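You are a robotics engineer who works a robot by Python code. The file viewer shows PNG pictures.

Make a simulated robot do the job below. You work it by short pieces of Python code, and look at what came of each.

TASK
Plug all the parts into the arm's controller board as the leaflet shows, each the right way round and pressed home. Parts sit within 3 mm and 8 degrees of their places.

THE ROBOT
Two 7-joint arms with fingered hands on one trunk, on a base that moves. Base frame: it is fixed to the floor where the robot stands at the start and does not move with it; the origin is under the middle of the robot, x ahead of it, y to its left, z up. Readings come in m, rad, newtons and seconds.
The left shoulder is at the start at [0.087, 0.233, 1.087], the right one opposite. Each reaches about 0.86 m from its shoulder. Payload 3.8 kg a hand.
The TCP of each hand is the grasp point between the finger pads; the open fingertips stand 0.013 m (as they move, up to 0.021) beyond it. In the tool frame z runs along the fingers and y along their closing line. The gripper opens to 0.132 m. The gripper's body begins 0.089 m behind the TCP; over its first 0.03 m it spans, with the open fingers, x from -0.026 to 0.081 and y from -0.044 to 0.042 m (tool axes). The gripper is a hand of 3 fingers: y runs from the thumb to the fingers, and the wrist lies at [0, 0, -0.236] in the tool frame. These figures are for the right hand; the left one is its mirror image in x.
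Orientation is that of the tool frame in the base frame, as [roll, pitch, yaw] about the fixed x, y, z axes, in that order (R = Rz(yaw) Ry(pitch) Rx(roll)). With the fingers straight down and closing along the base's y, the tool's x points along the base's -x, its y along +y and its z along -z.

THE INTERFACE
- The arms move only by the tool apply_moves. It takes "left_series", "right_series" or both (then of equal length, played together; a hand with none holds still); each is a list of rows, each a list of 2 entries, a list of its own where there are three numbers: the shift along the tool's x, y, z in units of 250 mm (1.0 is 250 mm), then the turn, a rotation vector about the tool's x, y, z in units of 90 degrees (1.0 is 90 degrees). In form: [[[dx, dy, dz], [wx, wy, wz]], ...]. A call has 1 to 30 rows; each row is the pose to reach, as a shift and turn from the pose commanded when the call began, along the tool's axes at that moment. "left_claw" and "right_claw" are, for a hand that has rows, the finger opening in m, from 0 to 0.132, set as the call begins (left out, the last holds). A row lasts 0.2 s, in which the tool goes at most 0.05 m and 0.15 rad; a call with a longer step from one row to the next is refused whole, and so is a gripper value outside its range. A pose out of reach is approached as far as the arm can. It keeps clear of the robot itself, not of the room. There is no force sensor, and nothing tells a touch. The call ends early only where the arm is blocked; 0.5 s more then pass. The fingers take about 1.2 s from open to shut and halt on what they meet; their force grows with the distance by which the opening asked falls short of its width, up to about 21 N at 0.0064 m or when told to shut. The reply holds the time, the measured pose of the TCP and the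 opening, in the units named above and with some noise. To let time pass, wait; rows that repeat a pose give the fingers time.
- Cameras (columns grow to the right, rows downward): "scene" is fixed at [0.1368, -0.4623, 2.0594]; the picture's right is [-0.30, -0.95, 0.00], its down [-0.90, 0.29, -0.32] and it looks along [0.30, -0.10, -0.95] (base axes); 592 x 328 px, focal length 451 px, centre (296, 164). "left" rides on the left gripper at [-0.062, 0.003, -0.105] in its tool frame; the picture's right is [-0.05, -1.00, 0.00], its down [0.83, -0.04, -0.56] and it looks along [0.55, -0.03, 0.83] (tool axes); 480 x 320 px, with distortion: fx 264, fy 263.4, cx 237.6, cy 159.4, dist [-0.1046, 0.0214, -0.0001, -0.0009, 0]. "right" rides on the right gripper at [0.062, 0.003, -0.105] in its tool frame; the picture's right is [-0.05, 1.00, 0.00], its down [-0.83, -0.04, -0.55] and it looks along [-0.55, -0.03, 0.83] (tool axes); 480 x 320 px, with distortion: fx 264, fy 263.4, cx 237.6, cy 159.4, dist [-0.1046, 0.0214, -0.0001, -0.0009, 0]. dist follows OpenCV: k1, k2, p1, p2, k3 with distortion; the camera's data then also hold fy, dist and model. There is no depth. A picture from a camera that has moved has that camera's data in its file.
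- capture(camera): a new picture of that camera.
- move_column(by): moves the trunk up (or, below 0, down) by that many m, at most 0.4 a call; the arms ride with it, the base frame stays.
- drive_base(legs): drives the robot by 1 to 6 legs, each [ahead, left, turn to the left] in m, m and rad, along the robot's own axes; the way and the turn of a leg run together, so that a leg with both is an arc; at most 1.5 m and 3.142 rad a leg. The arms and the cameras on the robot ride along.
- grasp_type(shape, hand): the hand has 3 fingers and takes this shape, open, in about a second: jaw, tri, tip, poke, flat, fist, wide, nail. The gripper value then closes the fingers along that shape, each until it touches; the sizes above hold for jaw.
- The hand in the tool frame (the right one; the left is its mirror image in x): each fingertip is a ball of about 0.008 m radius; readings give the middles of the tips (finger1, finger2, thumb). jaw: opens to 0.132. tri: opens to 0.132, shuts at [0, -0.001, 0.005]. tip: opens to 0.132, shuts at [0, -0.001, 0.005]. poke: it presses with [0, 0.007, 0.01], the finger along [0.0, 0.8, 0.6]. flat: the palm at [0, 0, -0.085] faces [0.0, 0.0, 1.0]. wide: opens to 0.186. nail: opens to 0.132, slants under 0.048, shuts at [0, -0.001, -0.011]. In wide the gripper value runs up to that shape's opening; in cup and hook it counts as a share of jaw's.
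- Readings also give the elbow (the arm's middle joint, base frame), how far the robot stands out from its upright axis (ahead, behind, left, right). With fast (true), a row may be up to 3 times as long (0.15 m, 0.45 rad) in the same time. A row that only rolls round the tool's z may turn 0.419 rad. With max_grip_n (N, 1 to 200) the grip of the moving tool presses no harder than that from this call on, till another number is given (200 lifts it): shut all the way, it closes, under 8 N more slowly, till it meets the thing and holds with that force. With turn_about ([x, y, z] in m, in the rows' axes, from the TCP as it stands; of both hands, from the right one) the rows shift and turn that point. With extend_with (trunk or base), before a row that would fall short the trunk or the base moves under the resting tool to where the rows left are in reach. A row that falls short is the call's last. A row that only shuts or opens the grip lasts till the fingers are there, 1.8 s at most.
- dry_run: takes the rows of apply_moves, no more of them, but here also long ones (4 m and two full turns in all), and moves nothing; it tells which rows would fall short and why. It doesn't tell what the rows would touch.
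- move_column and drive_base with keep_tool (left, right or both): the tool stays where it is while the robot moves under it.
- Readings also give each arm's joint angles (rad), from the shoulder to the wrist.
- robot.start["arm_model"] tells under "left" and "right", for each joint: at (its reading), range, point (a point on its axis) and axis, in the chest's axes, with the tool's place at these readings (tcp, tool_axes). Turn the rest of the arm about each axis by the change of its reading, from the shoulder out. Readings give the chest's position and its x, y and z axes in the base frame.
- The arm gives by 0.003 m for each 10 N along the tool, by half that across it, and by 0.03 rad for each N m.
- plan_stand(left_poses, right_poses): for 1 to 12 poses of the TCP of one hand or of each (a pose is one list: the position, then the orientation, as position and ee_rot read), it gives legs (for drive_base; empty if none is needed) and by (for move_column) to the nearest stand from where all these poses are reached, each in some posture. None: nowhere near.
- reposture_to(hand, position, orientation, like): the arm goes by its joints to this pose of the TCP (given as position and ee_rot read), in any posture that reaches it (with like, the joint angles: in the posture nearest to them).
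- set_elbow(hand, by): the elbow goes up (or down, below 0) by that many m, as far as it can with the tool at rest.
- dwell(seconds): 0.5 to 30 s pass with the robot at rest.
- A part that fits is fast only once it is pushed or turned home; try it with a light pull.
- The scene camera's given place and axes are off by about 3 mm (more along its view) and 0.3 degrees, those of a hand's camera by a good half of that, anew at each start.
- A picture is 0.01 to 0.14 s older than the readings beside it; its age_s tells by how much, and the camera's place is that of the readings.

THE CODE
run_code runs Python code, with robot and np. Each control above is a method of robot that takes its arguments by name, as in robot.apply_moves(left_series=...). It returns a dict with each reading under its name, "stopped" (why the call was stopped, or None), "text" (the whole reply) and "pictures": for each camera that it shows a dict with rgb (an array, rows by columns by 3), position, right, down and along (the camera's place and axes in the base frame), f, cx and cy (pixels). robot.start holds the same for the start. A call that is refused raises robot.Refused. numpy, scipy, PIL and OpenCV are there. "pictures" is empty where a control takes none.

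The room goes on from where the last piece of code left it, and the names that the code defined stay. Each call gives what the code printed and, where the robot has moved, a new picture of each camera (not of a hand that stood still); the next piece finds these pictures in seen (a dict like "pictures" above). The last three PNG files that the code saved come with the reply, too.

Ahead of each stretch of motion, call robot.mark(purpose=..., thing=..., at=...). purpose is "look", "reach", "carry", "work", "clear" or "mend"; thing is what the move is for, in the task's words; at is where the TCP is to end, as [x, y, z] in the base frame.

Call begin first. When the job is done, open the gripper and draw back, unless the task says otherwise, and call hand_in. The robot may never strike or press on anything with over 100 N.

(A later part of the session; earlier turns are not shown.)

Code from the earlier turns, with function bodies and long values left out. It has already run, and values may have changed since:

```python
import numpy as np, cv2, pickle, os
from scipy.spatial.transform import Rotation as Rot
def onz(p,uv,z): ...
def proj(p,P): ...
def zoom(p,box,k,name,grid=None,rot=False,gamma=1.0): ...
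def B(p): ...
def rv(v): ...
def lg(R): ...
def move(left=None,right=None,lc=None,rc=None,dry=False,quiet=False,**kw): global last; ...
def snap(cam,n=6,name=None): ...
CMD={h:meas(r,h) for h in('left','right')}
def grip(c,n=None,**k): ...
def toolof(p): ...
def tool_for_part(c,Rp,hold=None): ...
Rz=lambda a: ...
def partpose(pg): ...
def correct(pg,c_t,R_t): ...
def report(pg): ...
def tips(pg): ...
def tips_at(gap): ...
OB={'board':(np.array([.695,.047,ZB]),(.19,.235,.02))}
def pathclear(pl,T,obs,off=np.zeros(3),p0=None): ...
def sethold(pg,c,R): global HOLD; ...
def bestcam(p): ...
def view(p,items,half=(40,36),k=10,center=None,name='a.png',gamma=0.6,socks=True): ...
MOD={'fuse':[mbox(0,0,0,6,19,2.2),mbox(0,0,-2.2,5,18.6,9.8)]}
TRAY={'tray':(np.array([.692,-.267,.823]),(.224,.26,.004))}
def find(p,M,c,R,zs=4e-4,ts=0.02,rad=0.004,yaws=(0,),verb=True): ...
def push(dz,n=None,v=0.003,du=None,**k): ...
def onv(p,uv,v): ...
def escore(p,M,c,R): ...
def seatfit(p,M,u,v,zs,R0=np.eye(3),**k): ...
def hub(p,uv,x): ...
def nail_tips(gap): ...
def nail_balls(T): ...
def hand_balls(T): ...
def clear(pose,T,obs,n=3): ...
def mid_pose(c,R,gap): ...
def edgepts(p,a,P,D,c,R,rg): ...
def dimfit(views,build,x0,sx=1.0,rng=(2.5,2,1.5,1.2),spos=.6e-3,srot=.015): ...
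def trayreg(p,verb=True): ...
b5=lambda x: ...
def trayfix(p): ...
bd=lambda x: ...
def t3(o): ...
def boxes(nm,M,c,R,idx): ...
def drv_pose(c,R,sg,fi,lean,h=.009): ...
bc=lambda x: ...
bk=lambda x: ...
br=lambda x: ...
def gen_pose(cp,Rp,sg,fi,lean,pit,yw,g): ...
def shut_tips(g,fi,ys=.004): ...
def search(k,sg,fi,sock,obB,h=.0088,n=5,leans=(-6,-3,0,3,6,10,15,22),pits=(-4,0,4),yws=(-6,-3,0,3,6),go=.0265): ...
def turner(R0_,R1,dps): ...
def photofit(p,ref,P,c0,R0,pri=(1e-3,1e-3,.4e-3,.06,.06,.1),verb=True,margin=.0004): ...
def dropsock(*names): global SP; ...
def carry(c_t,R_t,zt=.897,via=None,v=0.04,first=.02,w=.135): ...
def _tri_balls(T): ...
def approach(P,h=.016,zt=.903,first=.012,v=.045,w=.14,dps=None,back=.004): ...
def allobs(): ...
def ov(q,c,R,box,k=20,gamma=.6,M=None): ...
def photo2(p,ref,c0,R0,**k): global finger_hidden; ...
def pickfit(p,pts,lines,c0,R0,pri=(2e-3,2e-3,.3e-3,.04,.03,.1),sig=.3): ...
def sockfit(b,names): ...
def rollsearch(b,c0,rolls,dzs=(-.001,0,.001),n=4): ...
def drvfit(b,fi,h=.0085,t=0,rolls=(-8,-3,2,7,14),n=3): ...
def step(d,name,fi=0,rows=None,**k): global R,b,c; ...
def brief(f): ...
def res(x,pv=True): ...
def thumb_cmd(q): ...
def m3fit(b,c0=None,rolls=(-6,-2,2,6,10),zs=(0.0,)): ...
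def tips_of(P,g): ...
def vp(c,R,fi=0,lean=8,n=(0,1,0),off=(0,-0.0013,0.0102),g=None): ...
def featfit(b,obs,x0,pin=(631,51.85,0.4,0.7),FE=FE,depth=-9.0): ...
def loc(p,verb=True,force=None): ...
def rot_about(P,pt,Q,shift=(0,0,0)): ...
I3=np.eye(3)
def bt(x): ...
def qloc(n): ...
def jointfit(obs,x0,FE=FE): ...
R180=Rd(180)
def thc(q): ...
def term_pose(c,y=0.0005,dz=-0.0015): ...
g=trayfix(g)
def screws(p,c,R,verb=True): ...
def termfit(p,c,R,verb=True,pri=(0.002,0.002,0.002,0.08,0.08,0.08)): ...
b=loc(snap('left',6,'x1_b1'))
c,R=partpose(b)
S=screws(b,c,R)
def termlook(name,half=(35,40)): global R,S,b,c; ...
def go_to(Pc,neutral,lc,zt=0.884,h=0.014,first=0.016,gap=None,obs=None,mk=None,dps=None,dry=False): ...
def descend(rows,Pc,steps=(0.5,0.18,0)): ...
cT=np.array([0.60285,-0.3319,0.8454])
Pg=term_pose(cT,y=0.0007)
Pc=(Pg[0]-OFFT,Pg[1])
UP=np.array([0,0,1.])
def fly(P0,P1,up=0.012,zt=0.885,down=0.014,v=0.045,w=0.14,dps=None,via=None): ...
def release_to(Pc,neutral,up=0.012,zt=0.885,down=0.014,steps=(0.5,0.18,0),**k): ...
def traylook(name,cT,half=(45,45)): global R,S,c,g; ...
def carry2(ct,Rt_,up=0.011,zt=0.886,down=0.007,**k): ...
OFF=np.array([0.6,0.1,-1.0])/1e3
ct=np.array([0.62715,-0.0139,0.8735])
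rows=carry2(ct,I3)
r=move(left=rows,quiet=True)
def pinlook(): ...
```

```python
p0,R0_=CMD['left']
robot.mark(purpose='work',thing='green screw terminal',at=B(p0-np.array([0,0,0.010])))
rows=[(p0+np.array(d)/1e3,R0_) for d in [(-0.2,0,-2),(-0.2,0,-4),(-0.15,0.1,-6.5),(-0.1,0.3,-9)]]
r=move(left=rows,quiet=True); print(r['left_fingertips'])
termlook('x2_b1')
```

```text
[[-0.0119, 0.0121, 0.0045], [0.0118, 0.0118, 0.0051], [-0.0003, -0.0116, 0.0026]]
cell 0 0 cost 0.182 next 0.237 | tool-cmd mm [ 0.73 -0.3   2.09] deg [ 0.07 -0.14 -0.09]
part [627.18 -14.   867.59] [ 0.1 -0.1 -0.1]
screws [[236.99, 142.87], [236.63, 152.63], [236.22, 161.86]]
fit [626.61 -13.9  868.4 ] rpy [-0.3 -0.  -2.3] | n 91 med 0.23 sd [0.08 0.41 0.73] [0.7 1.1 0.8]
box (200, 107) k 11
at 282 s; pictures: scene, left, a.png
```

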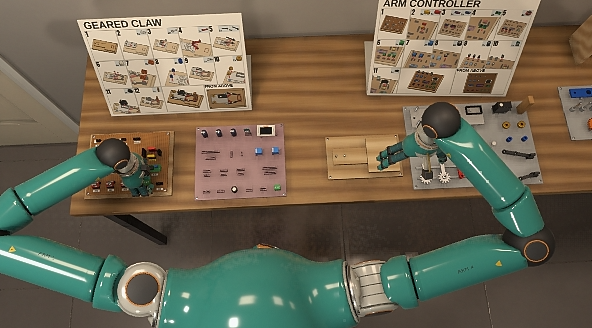

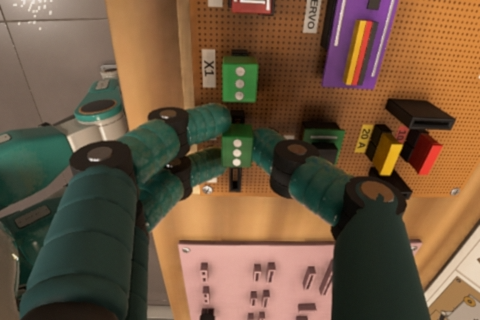

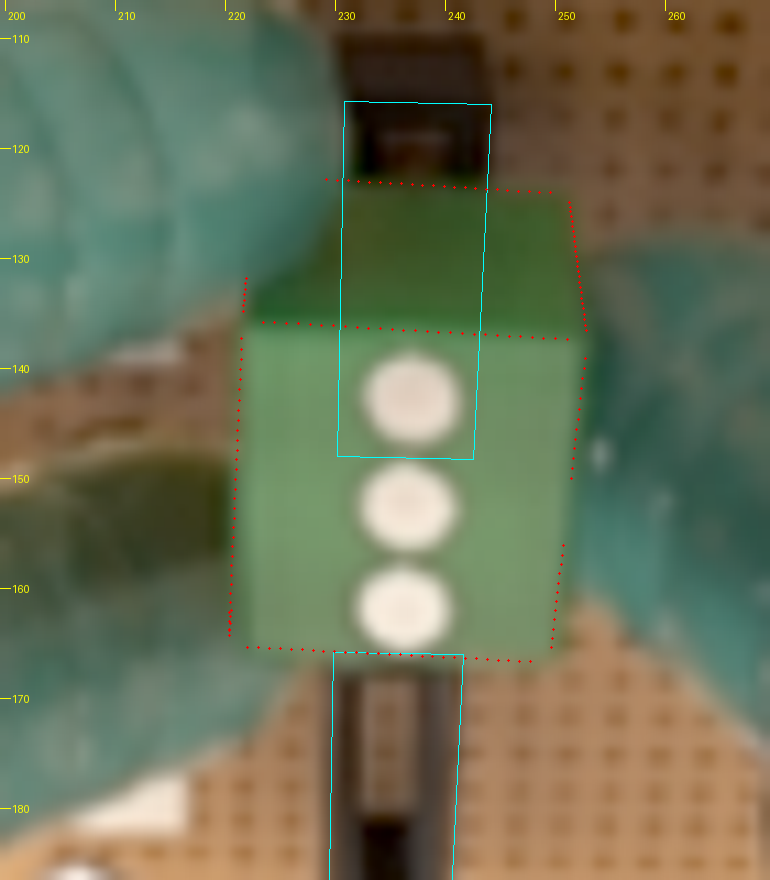

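```python
p0,R0_=CMD['left']
rows=[(p0+np.array(d)/1e3,R0_) for d in [(0.2,0.2,-3.5),(0.3,0.4,-7),(0.4,0.6,-10.3)]]
r=move(left=rows,lc=0.0,max_grip_n=21,quiet=True); print(r['left_fingertips'])
termlook('x2_b2')
def scr(z=0.8644):
    X=np.array([np.array(onz(b,s,z)).ravel() for s in S]); print('screw at',z,np.round(X[1]*1e3,2).tolist(),round(np.linalg.norm(X[0]-X[2])*500,3)); return X[1]
X=scr(); tt,_=toolof(b); dz_=(tt-CMD['left'][0])[2]*1e3+1.1
view(b,[(MOD['term'],c,R,(255,0,0))],half=(35,40),k=11,name='b.png')
if abs(X[1]+0.0137)<0.0006:
    p0,R0_=CMD['left']
    rows=[(p0+np.array(d)/1e3,R0_) for d in [(0,-0.3,4),(-0.1,-0.7,dz_),(-0.2,-0.9,dz_+2.8)]]
    r=move(left=rows,quiet=True)
    termlook('x2_b3'); scr()
```

```text
[[-0.0118, 0.0105, 0.0041], [0.0118, 0.0118, 0.0051], [-0.0003, -0.0116, 0.0026]]
cell 0 0 cost 0.167 next 0.227 | tool-cmd mm [ 0.43 -0.75  6.55] deg [ 0.06 -0.26 -0.13]
part [627.27 -13.85 861.75] [ 0.1 -0.3 -0.1]
screws [[236.49, 144.33], [236.05, 153.95], [235.82, 163.24]]
fit [626.74 -13.63 863.95] rpy [ 0.7 -2.5  1.4] | n 102 med 0.17 sd [0.07 0.37 0.65] [0.7 1.  0.7]
box (201, 108) k 11
screw at 0.8644 [626.69, -13.72, 864.4] 4.985
box (201, 108) k 11
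cell 0 0 cost 0.177 next 0.232 | tool-cmd mm [ 0.5   0.19 -1.8 ] deg [ 0.06  0.06 -0.12]
part [627.16 -13.81 863.86] [ 0.1  0.1 -0.1]
screws [[237.02, 142.11], [236.74, 151.7], [236.31, 160.89]]
fit [626.84 -13.31 864.63] rpy [ 0.1 -1.3  1.3] | n 106 med 0.20 sd [0.09 0.38 0.69] [0.6 1.3 0.8]
box (201, 106) k 11
screw at 0.8644 [626.91, -13.82, 864.4] 4.999
at 284 s; pictures: scene, left, b.png, a.png
```

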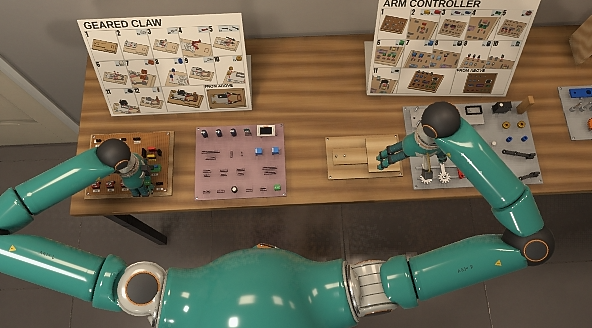

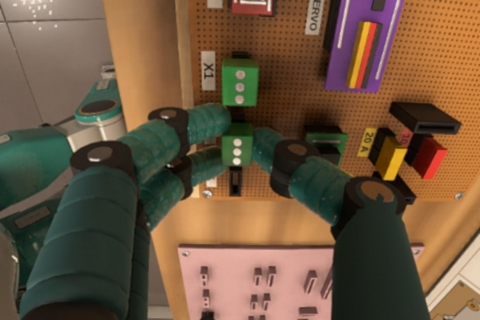

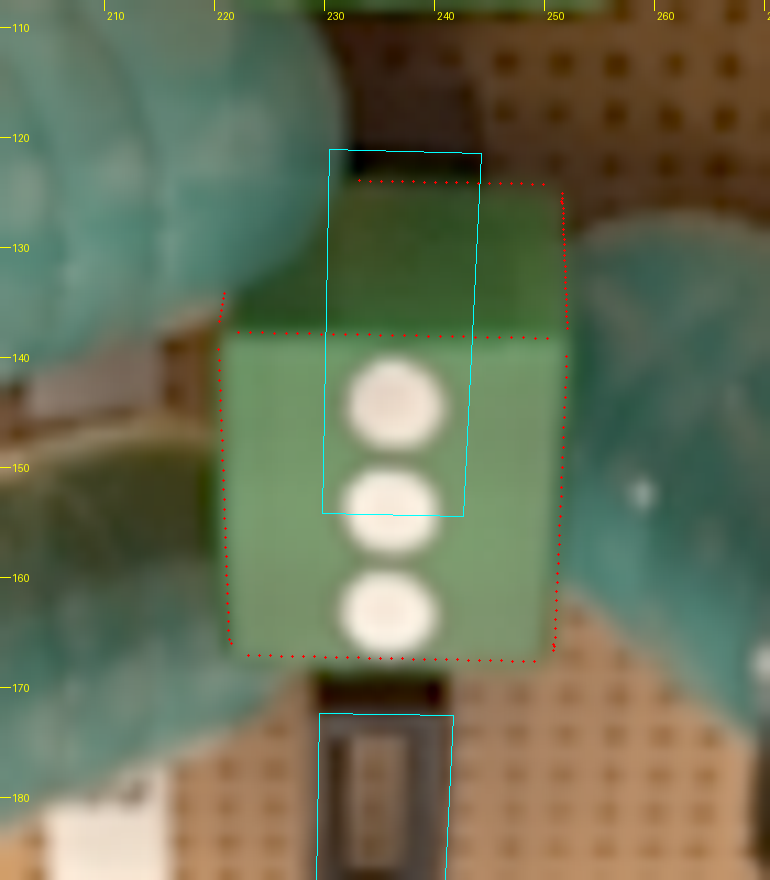

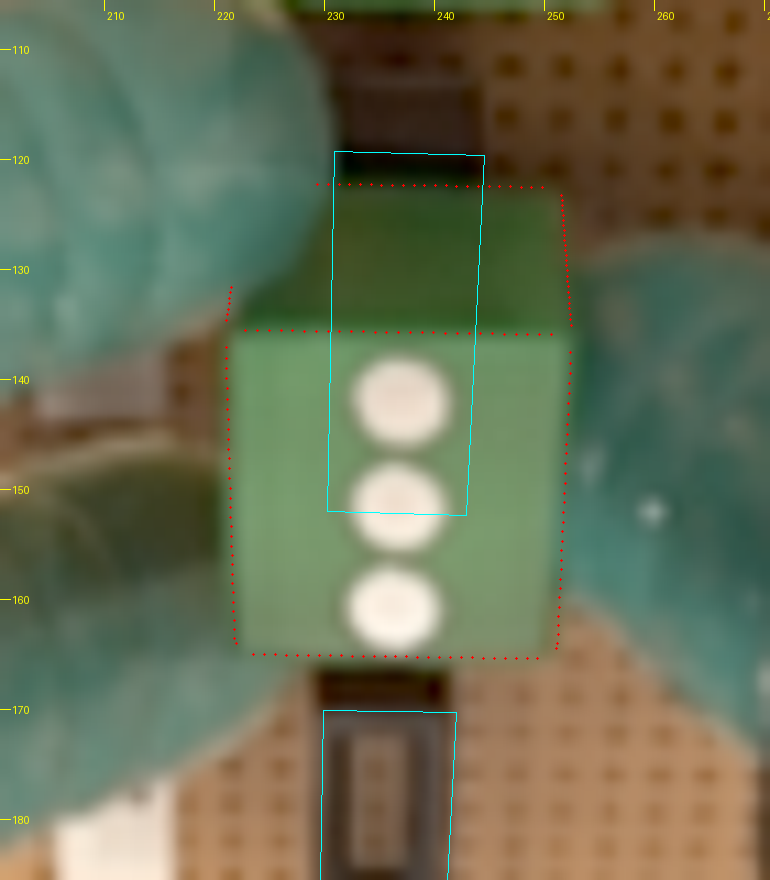

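```python
OB['t2']=(np.array([0.6271,-0.0139,0.8636]),np.array([0.0136,0.0156,0.0136]))
Pc=(np.array([0.6016,-0.3713,0.8467]),R180)
rows=release_to(Pc,(0,0,-0.8))
print(pathclear(rows[1:],tips_at(0.035),allobs(),off=OFF,p0=rows[0]))
robot.mark(purpose='reach',thing='green screw terminal',at=B(Pc[0]))
r=move(left=rows,lc=0.018,quiet=True); print(r['stopped'])
traylook('x3_g0',np.array([0.6028,-0.3711,0.8454]))
```

```text
((1.4, 'X3', 'f2'), (1.4, 'X3', 'f2'))
None
fit [ 602.3  -370.7   846.49] rpy [-2.5  2.7 -0.3] | n 107 med 0.19 sd [0.07 0.66 0.89] [3.4 0.7 0.7]
[[236.03, 140.96], [235.97, 144.3], [235.38, 154.3]] [[602.5, -368.88, 845.85], [602.55, -370.66, 845.85], [602.54, -376.16, 845.85]] 3.6382701023406505
tool-cmd [ 1.6335 -0.5623  0.7669] in tool [-1.204   0.6818  2.0176]
box (190, 95) k 9
at 288 s; pictures: scene, left, a.png
```

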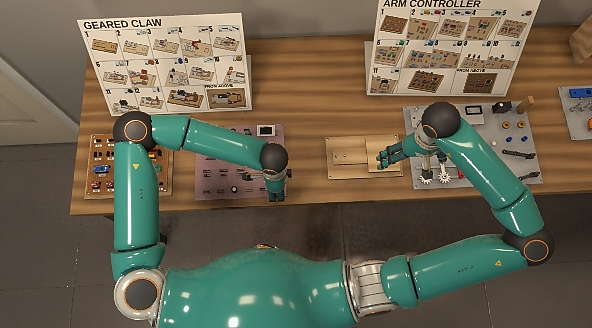

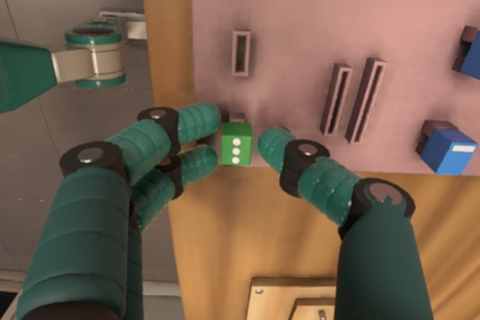

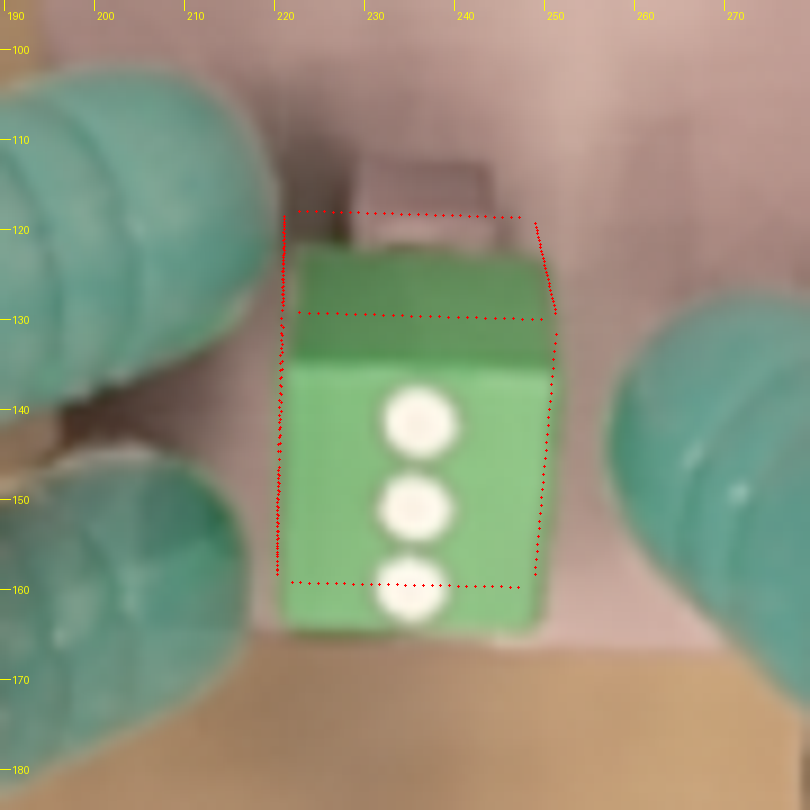

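```python
def asif(p,off):
    q=bestcam(p); tt,_=toolof(q); q=dict(q); q['position']=q['position']+(q['cmd'][0]+np.array(off)/1e3-tt); return q
r=grip(0.0,18)
g=asif(snap('left',6,'x3_g1'),(1.6,0.3,-3.1))
c,R=termfit(g,np.array([0.6028,-0.3711,0.8455]),I3)
S=screws(g,c,R); X=np.array([np.array(onz(g,s,0.84595)).ravel() for s in S]); print(S.round(2).tolist(),np.round(X*1e3,2).tolist(),np.linalg.norm(X[0]-X[2])*500)
tt,Rt=toolof(g); print('in tool',Rt.T@(X[1]-[0,0,0.0004]-tt)*1e3)
view(g,[(MOD['term'],c,R,(255,0,0))],half=(40,40),k=9,name='a.png',socks=False)
```

```text
t 289.3 stopped None chest [0.1861, -0.3901, 1.0771]
left T [ 0.602  -0.3696  0.8464] err mm [ 0.4  1.7 -0.3] rot err deg [ 0.17  0.03 -0.1 ] open 0.009 q [2.299, 0.606, -1.641, 1.984, -1.377, 1.218, 1.799]
tips [[-0.0128, 0.0116, 0.0052], [0.0121, 0.0128, 0.0053], [0.0001, -0.0126, 0.0037]]
fit [ 602.66 -372.05  844.74] rpy [-0.6 -0.9  6.3] | n 100 med 0.14 sd [0.07 0.38 0.64] [0.7 1.  0.7]
[[235.78, 142.79], [236.11, 152.16], [236.34, 161.24]] [[602.32, -366.7, 845.95], [602.69, -371.6, 845.95], [603.04, -376.56, 845.95]] 4.943558706966327
in tool [ 0.5953  0.5064 -1.9509]
box (196, 107) k 9
at 289 s; pictures: scene, left, a.png
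```

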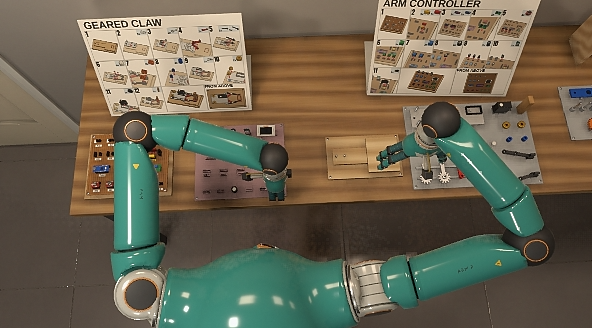

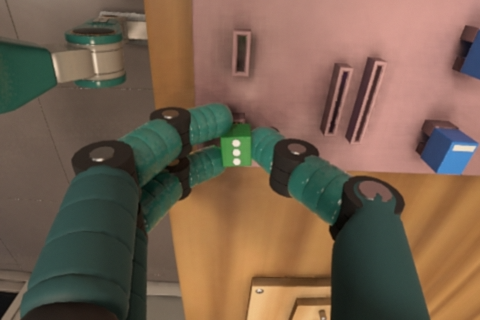

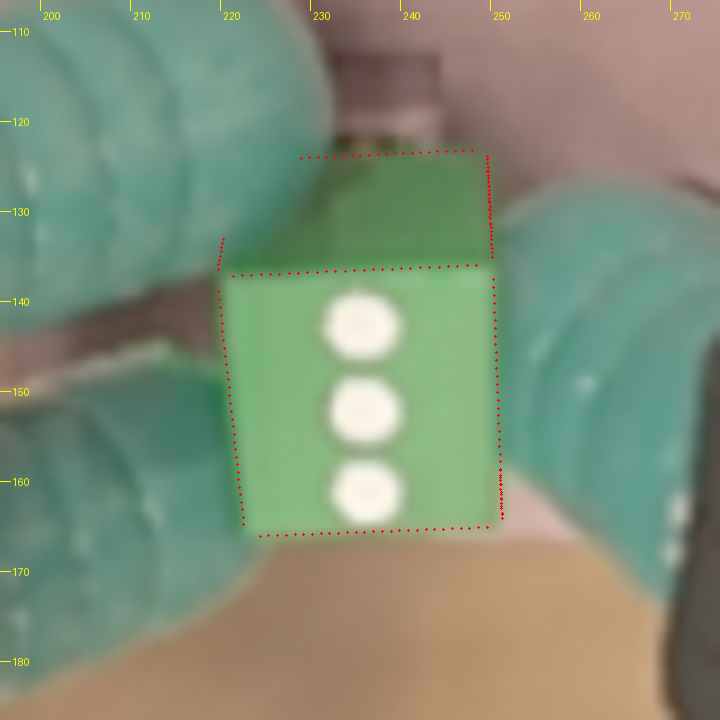

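```python
sethold(g,np.array([0.6027,-0.37175,0.8454]),rv(np.radians([0,-1,5])))
TRAY.pop('X3',None)
OFF=np.array([0.5,0.0,-1.1])/1e3
ct=np.array([0.62705,-0.0439,0.8737])
rows=carry2(ct,I3,zt=0.882,down=0.005)
print(len(rows),[np.round(p[0]*1e3,1).tolist() for p in rows])
robot.mark(purpose='carry',thing='green screw terminal',at=B(rows[-1][0]-np.array([0,0,0.0105])))
r=move(left=rows,quiet=True); print(r['stopped'],r['left_fingertips'])
termlook('x3_b0'); 
for zz_ in (c[2]-0.0004,c[2]+0.0004,c[2]+0.0012):
    X=np.array([np.array(onz(b,s,zz_)).ravel() for s in S]); print(np.round(X*1e3,2).tolist(),np.linalg.norm(X[0]-X[2])*500)
pinlook(); sockfit(b,['X3'])
```

```text
15 [[601.6, -371.3, 850.6], [601.6, -371.3, 857.7], [602.1, -365.2, 864.8], [604.3, -336.7, 877.5], [607.5, -294.7, 881.9], [610.9, -251.9, 882.0], [614.2, -209.2, 882.0], [617.5, -166.4, 882.0], [620.8, -123.7, 882.0], [623.9, -84.1, 885.8], [626.2, -54.4, 891.1], [627.0, -44.4, 883.3], [627.1, -43.2, 878.0], [627.1, -43.2, 875.0], [627.1, -43.2, 873.0]]
None [[-0.0116, 0.0058, 0.0039], [0.0121, 0.0128, 0.0053], [-0.0004, -0.0099, 0.0028]]
cell 0 0 cost 0.062 next 0.119 | tool-cmd mm [ 0.48  0.82 -0.87] deg [-0.03 -0.08  0.12]
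part [627.03 -43.08 873.93] [-0.  -0.1  0.1]
screws [[235.47, 145.68], [236.36, 151.98], [232.57, 161.75]]
fit [625.36 -42.85 874.38] rpy [-2.5  1.4  3.8] | n 50 med 0.27 sd [0.2  0.89 1.45] [2.1 1.7 1.4]
box (197, 107) k 11
[[626.87, -39.8, 873.98], [627.14, -43.15, 873.98], [625.17, -48.49, 873.98]] 4.426733451013206
[[626.9, -39.32, 874.78], [627.18, -42.65, 874.78], [625.22, -47.95, 874.78]] 4.3920049936202465
[[626.94, -38.85, 875.58], [627.21, -42.15, 875.58], [625.27, -47.4, 875.58]] 4.357276536227276
pin predicted px [231.4003 119.1857]
['X3'] [-0.1  -0.21  0.  ]
at 293 s; pictures: scene, left, a.png, b.png
```

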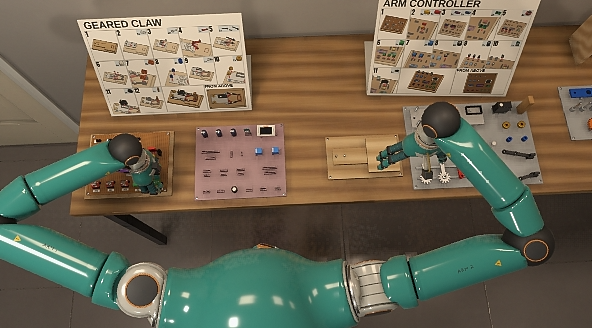

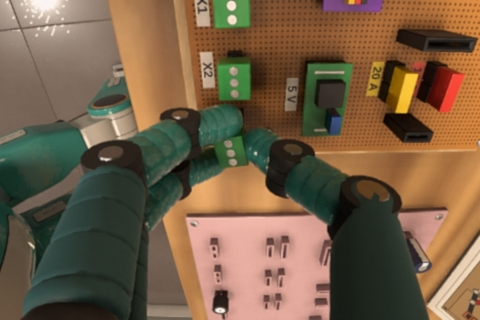

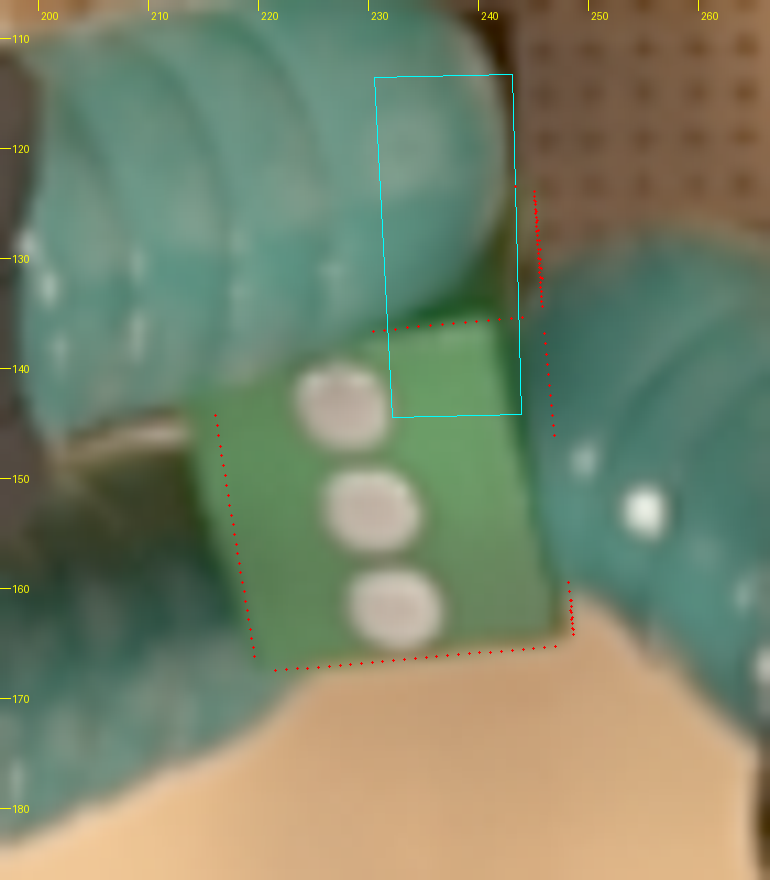

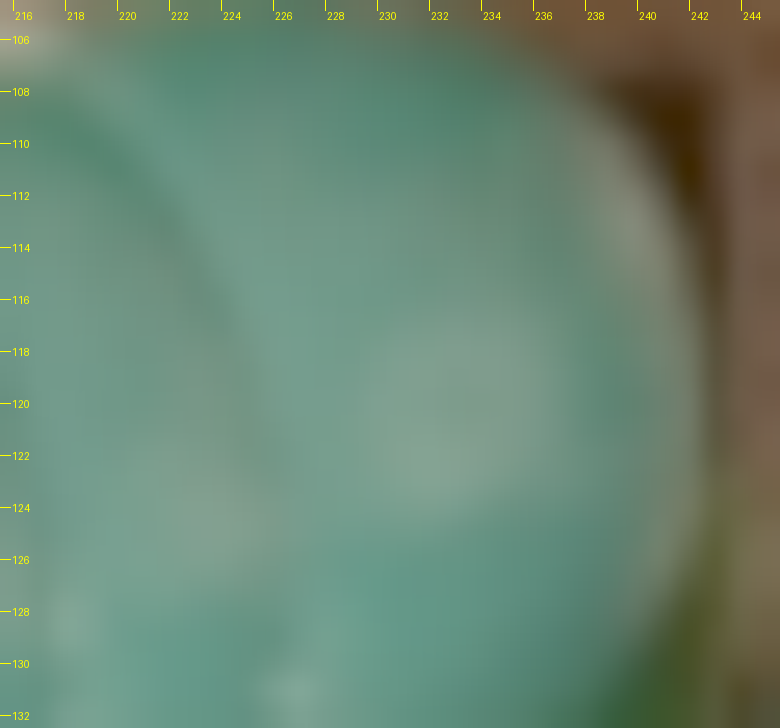

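```python
def screws2(p,seeds):
    im=p['rgb'].astype(float); w=np.minimum(im[...,0],im[...,2]); out=[]; yy,xx=np.mgrid[0:320,0:480]
    for uv in seeds:
        for it in range(4):
            d=np.hypot(xx-uv[0],yy-uv[1]); m=d<4.9
            lo=np.percentile(w[(d>4.5)&(d<6.5)],30); hi=np.percentile(w[d<2.5],50)
            ww=np.clip((w-lo)/(hi-lo)*1.6-0.3,0,1)*m
            uv=np.array([(ww*xx).sum(),(ww*yy).sum()])/ww.sum()
        out.append(uv)
    return np.array(out)
S=screws2(b,[(227.7,143.6),(230.2,152.9),(232.4,161.8)]); print(S)
for zz_ in (0.8738,0.8746,0.8754):
    X=np.array([np.array(onz(b,s,zz_)).ravel() for s in S]); print(np.round(X*1e3,2).tolist(),np.linalg.norm(X[0]-X[2])*500,np.degrees(np.arctan2(-(X[0]-X[2])[0],(X[0]-X[2])[1])))
best=[]
for pit in (-12,-6,0,6):
  for roll in (-5,0,5):
    R0q=Rz(np.radians(9))@rv(np.radians([roll,pit,0])) if False else rv(np.radians([0,0,9]))@rv(np.radians([roll,pit,0]))
    c_,R_=termfit(b,np.array([0.6243,-0.0429,0.8744]),R0q,verb=False)
    best.append((escore(b,MOD['term'],c_,R_),c_,R_))
best.sort(key=lambda x:-x[0])
for s,c_,R_ in best[:8]: print(round(s,3),np.round(c_*1e3,2),np.round(Rot.from_matrix(R_).as_euler('xyz',degrees=True),1))
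c,R=best[0][1:]
T_=tips(b); print('rel',np.round((T_-c)@R*1e3,1).tolist())
view(b,[(MOD['term'],c,R,(255,0,0))],half=(30,35),k=13,name='a.png',socks=False)
view(b,[],half=(30,35),k=13,name='b.png',socks=False,center=c,gamma=0.5)
```

```text
[[227.8925 143.5242]
 [230.3918 152.7393]
 [232.5567 161.7469]]
[[623.51, -38.7, 873.8], [624.39, -43.6, 873.8], [625.16, -48.61, 873.8]] 5.022164844134332 9.405430933673774
[[623.58, -38.23, 874.6], [624.45, -43.1, 874.6], [625.21, -48.06, 874.6]] 4.982833770160043 9.405430933673358
[[623.64, -37.77, 875.4], [624.5, -42.6, 875.4], [625.26, -47.52, 875.4]] 4.9435026961857735 9.405430933673546
1.061 [624.26 -43.68 873.59] [-2.1 -2.5 10.8]
1.044 [624.23 -43.52 873.79] [-2.  -4.1 10.9]
1.043 [624.31 -43.34 874.17] [-0.3 -3.4 11.1]
1.026 [624.28 -43.21 874.28] [-1.1 -5.  11. ]
1.017 [624.25 -43.24 874.24] [-1.2 -5.5 11. ]
1.01 [624.29 -43.09 874.51] [-0.4 -5.5 11.1]
1.003 [624.22 -43.3  874.07] [-2.1 -5.7 10.9]
0.966 [624.18 -43.22 874.14] [-2.6 -7.4 10.7]
tips [[622.7, -30.3, 868.3], [613.7, -53.3, 867.0], [637.4, -42.8, 869.2]]
rel [[0.8, 13.6, -4.8], [-12.5, -7.3, -6.3], [12.9, -1.4, -5.1]]
box (200, 113) k 13
box (200, 117) k 13
at 293 s; pictures: a.png, b.png
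```

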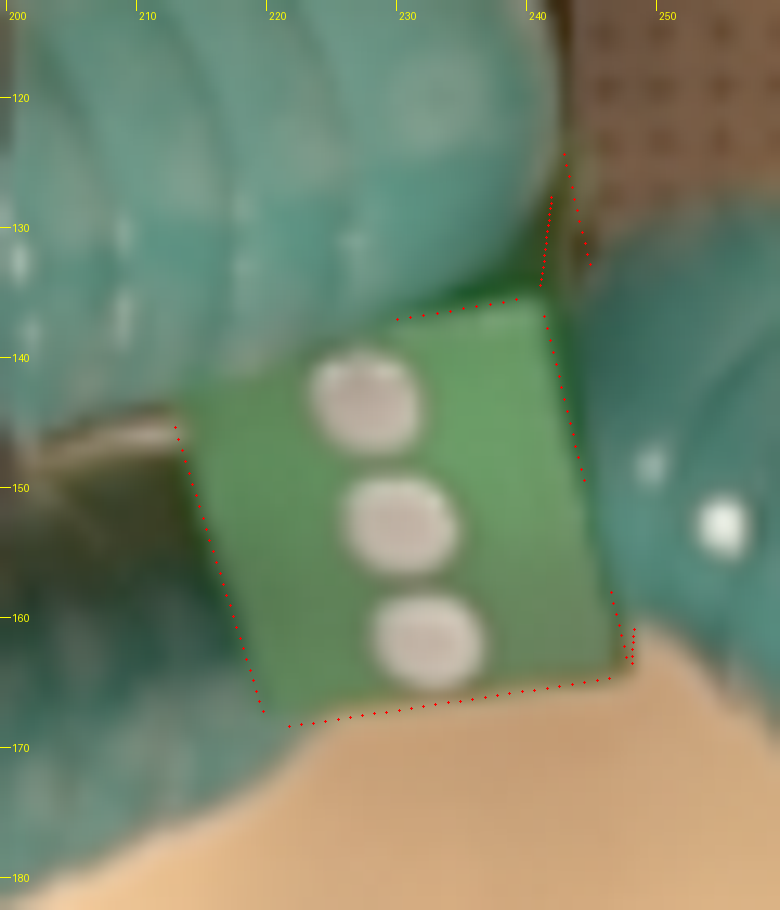

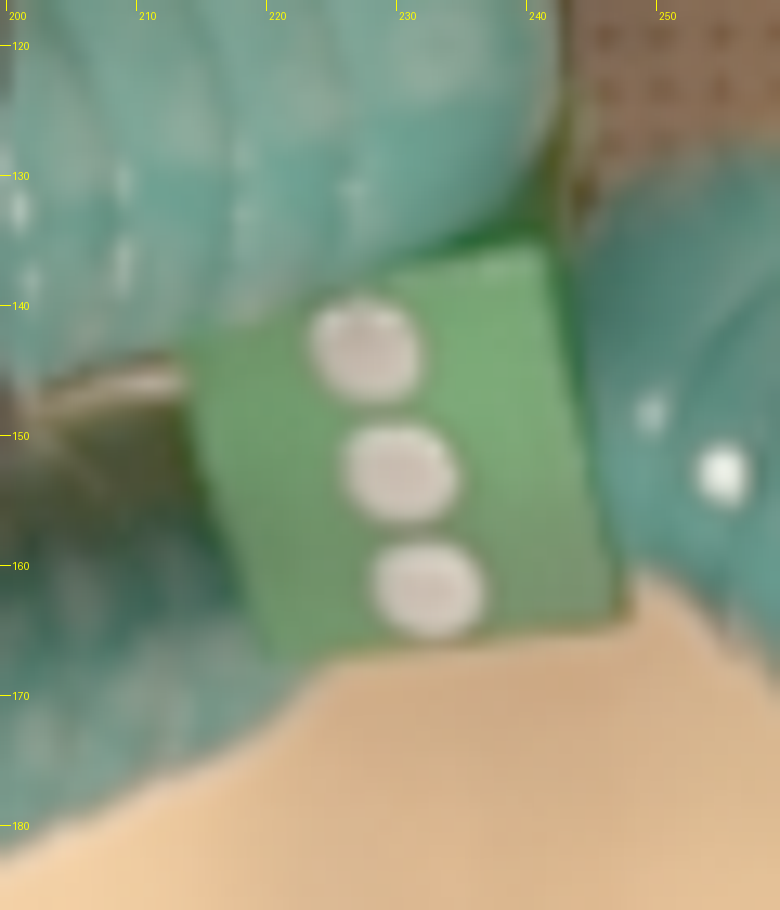

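```python
c,R=np.array([0.62438,-0.04335,0.8739]),rv(np.radians([0,0,9.8]))@rv(np.radians([-1,-4.8,0]))
sethold(b,c,R)
t1=correct(b,np.array([0.62705,-0.0440,0.8730]),I3)
robot.mark(purpose='mend',thing='green screw terminal',at=B(t1[0]))
p0,R0_=CMD['left']
mid=((p0+t1[0])/2+np.array([0,0,0.0008]),rv(lg(t1[1]@R0_.T)*0.55)@R0_)
r=move(left=[mid,t1],quiet=True); print(r['left_fingertips'])
b=loc(snap('left',6,'x3_b1')); report(b); c,R=partpose(b)
S=screws(b,c,R); print(S.round(2).tolist())
for zz_ in (c[2]-0.0004,c[2]+0.0004,c[2]+0.0012):
    X=np.array([np.array(onz(b,s,zz_)).ravel() for s in S]); print(np.round(X*1e3,2).tolist(),np.linalg.norm(X[0]-X[2])*500,np.degrees(np.arctan2(-(X[0]-X[2])[0],(X[0]-X[2])[1])))
c_,R_=termfit(b,c,R)
T_=tips(b); tt,Rt=toolof(b)
Tl=np.array(r['left_fingertips'])
for dz in (0,3,5,7,9.5): print(dz,clear((tt-UP*dz/1e3,Rt),Tl,OB))
view(b,[(MOD['term'],c,R,(255,0,0))],half=(30,35),k=13,name='a.png')
view(b,[],half=(30,35),k=13,name='b.png',socks=False,center=c,gamma=0.5)
```

```text
[[-0.0116, 0.0058, 0.0039], [0.0121, 0.0128, 0.0053], [-0.0004, -0.0099, 0.0028]]
cell 0 0 cost 0.013 next 0.079 | tool-cmd mm [ 0.14  0.46 -0.85] deg [-0.04  0.07  0.17]
part [626.71 -44.37 873.03] [-0.   0.1  0. ]
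[[227.66, 143.46], [230.3, 152.84], [232.51, 161.71]]
[[626.45, -39.79, 872.63], [626.54, -44.84, 872.63], [626.5, -49.79, 872.63]] 4.998542801666945 0.3014093281836141
[[626.66, -39.36, 873.43], [626.75, -44.36, 873.43], [626.71, -49.28, 873.43]] 4.959171487916491 0.3014093281833018
[[626.87, -38.92, 874.23], [626.97, -43.88, 874.23], [626.92, -48.76, 874.23]] 4.919800174166028 0.30140932818298505
fit [626.52 -44.63 872.74] rpy [-0.2 -0.1  1.2] | n 54 med 0.15 sd [0.29 0.63 1.07] [1.7 1.3 0.9]
tips [[626.8, -31.1, 867.6], [613.9, -52.3, 867.1], [639.2, -46.0, 867.2]]
0 [(2.0, 't2', 'f1'), (6.6, 'X30', 'f1'), (7.5, 'X20', 'f1')]
3 [(1.2, 't2', 'f1'), (3.6, 'X30', 'f1'), (5.1, 'X20', 'f1')]
5 [(1.1, 't2', 'f1'), (1.6, 'X30', 'f1'), (3.8, 'X20', 'f1')]
7 [(-0.4, 'X30', 'f1'), (0.9, 't2', 'f1'), (3.1, 'X20', 'f1')]
9.5 [(-0.9, 'X30', 'f1'), (0.5, 't2', 'f1'), (3.1, 'X20', 'f1')]
box (201, 112) k 13
box (200, 117) k 13
at 294 s; pictures: scene, left, a.png, b.png
```

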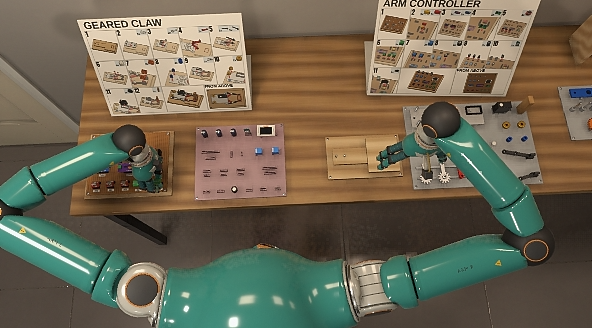

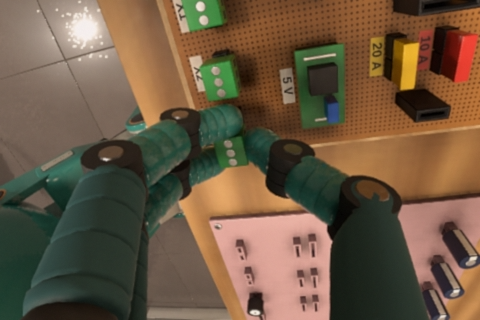

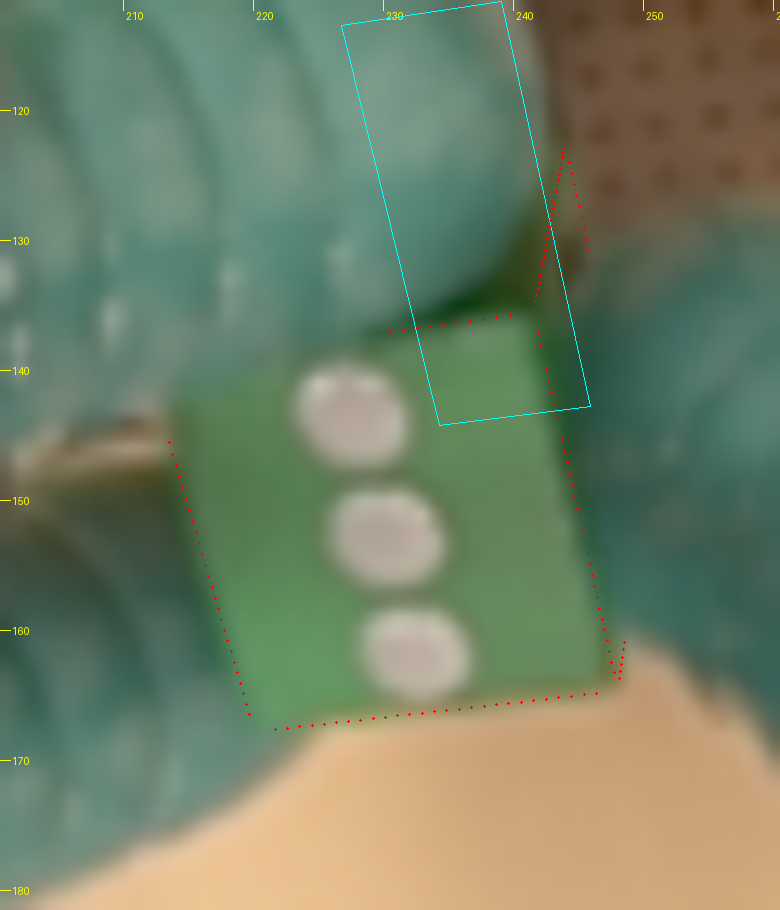

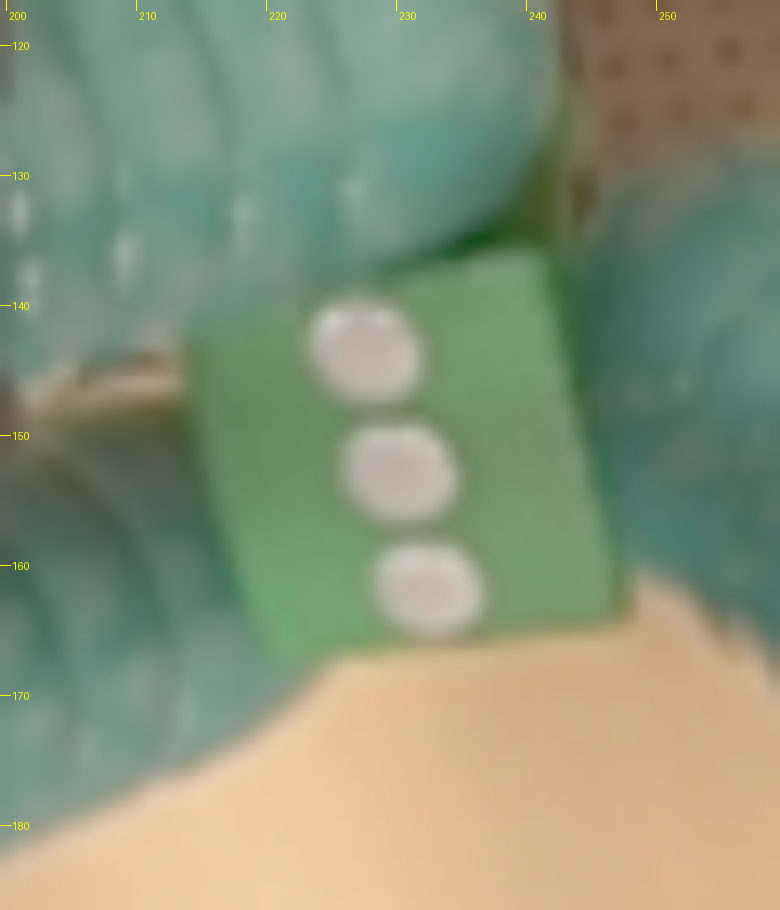

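```python
sethold(b,np.array([0.62665,-0.0445,0.8729]),I3)
p0,R0_=CMD['left']
robot.mark(purpose='work',thing='green screw terminal',at=B(p0-np.array([0,0,0.005])))
rows=[(p0+np.array(d)/1e3,R0_) for d in [(0.5,0.8,-1),(0.5,0.8,-3),(0.5,0.8,-5.5),(0.6,0.9,-8)]]
r=move(left=rows,quiet=True); print(r['left_fingertips'])
termlook('x3_b2'); scr(c[2]+0.0004); T_=tips(b)
view(b,[],half=(30,35),k=13,name='b.png',socks=False,center=c,gamma=0.5)
```

```text
[[-0.0126, 0.0049, 0.0035], [0.0124, 0.0122, 0.0056], [-0.0004, -0.0099, 0.0028]]
cell 0 0 cost 0.015 next 0.059 | tool-cmd mm [ 0.59 -0.45  2.11] deg [-0.14 -0.06  0.27]
part [627.69 -44.52 867.86] [-0.1 -0.1  0.1]
screws [[227.62, 146.55], [230.46, 155.54], [233.17, 163.87]]
fit [627.58 -45.5  868.52] rpy [2.5 0.3 3.1] | n 65 med 0.13 sd [0.27 0.64 1.02] [1.2 1.7 0.8]
box (196, 110) k 11
screw at 0.8689166470512997 [627.69, -45.49, 868.92] 4.781
tips [[629.0, -30.4, 862.9], [615.5, -52.7, 861.7], [640.3, -46.0, 862.1]]
box (200, 120) k 13
at 295 s; pictures: scene, left, a.png, b.png
```

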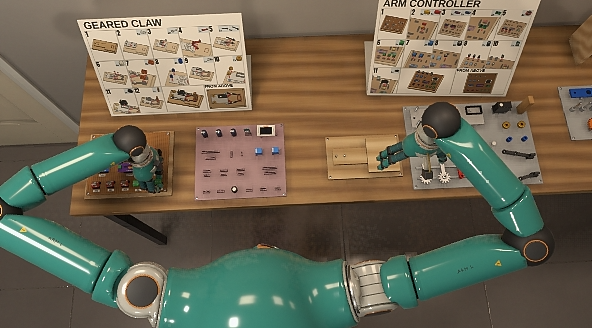

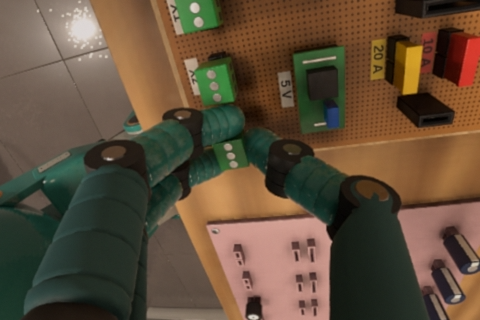

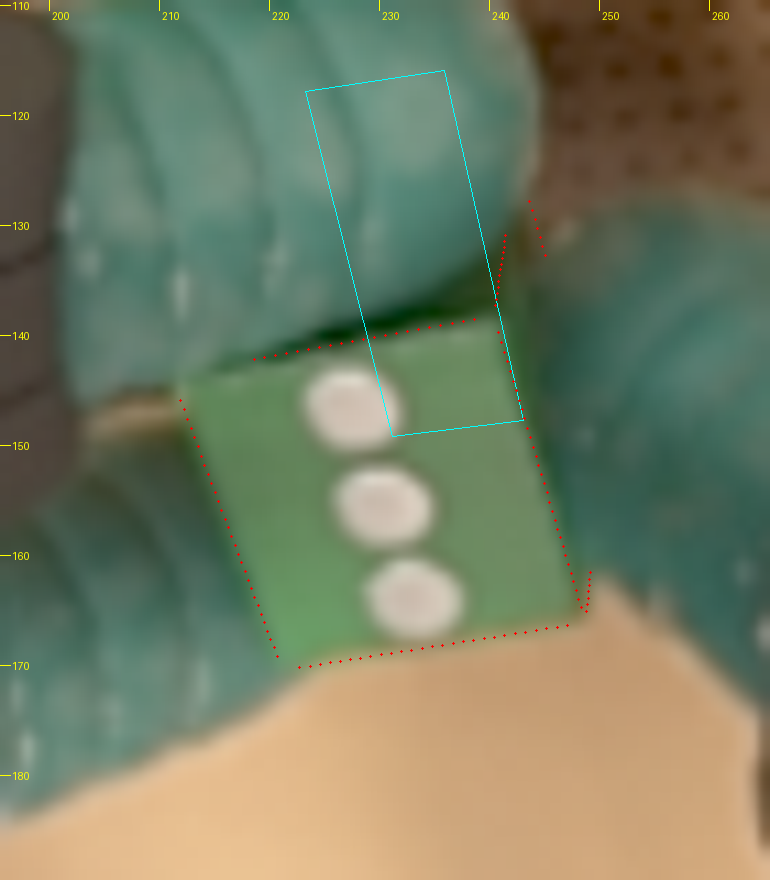

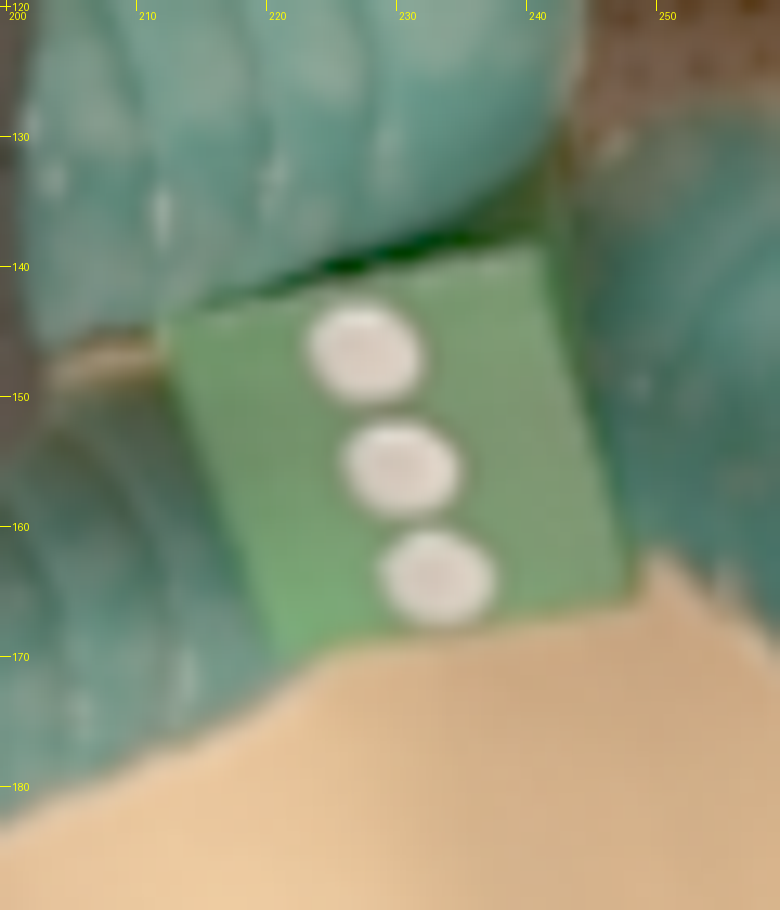

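```python
p0,R0_=CMD['left']
rows=[(p0+np.array(d)/1e3,R0_) for d in [(-0.4,1.2,-1),(-0.6,1.9,-3.2)]]
r=move(left=rows,quiet=True); print(r['left_fingertips'])
b=loc(snap('left',6,'x3_b3')); report(b)
c,R=termfit(b,c+np.array([0,0.001,-0.0015]),R); S=screws(b,c,R); print(S.round(2).tolist()); scr(c[2]+0.0004); T_=tips(b)
view(b,[(MOD['term'],c,R,(255,0,0))],half=(30,35),k=13,name='a.png')
```

```text
[[-0.0126, 0.0049, 0.0035], [0.0123, 0.0114, 0.0037], [-0.0004, -0.0099, 0.0028]]
cell 0 0 cost 0.022 next 0.068 | tool-cmd mm [ 1.19 -1.67  3.95] deg [-0.19 -0.21  0.22]
part [627.69 -43.83 866.49] [-0.1 -0.3  0.1]
fit [627.7  -44.77 867.52] rpy [0.9 1.5 3.1] | n 62 med 0.11 sd [0.26 0.61 0.97] [1.3 1.8 0.9]
[[227.75, 146.6], [230.6, 155.7], [233.18, 164.39]]
screw at 0.8679186999789263 [627.82, -44.67, 867.92] 4.892
tips [[629.0, -29.7, 861.5], [616.5, -52.2, 862.1], [640.3, -45.3, 860.8]]
box (201, 115) k 13
at 296 s; pictures: scene, a.png
```

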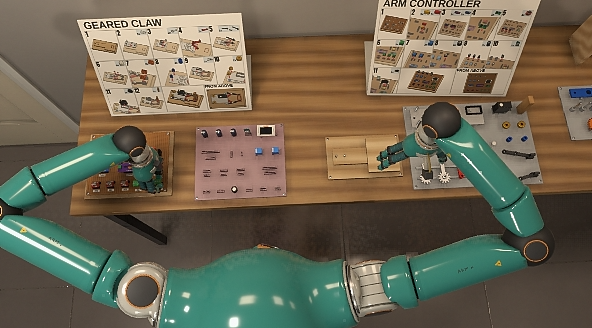

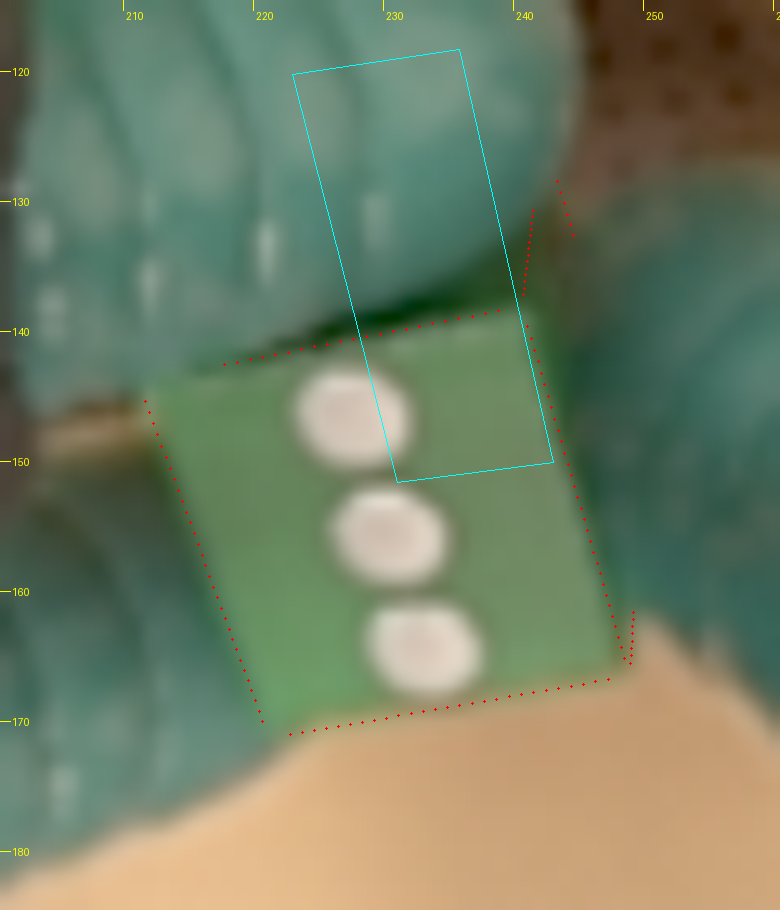

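```python
p0,R0_=CMD['left']
robot.mark(purpose='mend',thing='green screw terminal',at=B(np.array([0.628,-0.0445,0.8655])))
p1=p0+np.array([0.8,-2.5,4.6])/1e3
r=move(left=[(p1,R0_)],quiet=True)
Pg=(np.array([0.6280,-0.0444,0.8657]),R180); Pc=(Pg[0]-OFF,R180)
print(p1,Pc[0])
rows=[(p1+(Pc[0]-p1)*s+np.array([0,-0.0004*(s<1),0]),rv(lg(R180@R0_.T)*s)@R0_) for s in (0.5,1)]
r=move(left=rows,lc=0.018,quiet=True); print(r['left_fingertips'])
b=loc(snap('left',6,'x3_b4')); T_=tips(b)
c,R=find(b,MOD['term'],np.array([0.6272,-0.0442,0.8677]),I3)[:2]; c,R=termfit(b,c,R); S=screws(b,c,R); print(S.round(2).tolist()); scr(c[2]+0.0004)
tt,Rt=toolof(b); print('in tool',Rt.T@(c-tt)*1e3)
view(b,[(MOD['term'],c,R,(255,0,0)),(MOD['term'],np.array([0.6270,-0.0139,0.8637]),I3,(255,0,0))],half=(40,70),k=7,name='a.png',center=np.array([0.627,-0.030,0.865]))
```

```text
[ 0.6305 -0.0441  0.8652] [ 0.6275 -0.0444  0.8668]
[[-0.0121, 0.0078, 0.0031], [0.0113, 0.0171, 0.004], [-0.0008, -0.0151, 0.0031]]
cell 0 0 cost 0.063 next 0.114 | tool-cmd mm [ 0.08  0.48 -1.06] deg [-0.08 -0.08  0.33]
tips [[619.7, -31.9, 862.6], [610.6, -55.3, 861.7], [642.7, -43.0, 862.7]]
fit [624.73 -46.61 867.71] rpy [ 0.2 -0.4 -3.3] | n 73 med 0.33 sd [0.09 0.32 0.38] [1.1 1.  0.8]
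fit [624.51 -46.   868.77] rpy [ 2.4 -3.1 -2.1] | n 71 med 0.23 sd [0.11 0.71 0.94] [2.7 1.6 1. ]
[[229.26, 150.19], [229.15, 157.04], [229.39, 165.16]]
screw at 0.8691709067865955 [624.03, -46.65, 869.17] 4.089
in tool [ 2.0578  3.0781 -3.0304]
box (197, 50) k 7
at 297 s; pictures: scene, left, a.png
```

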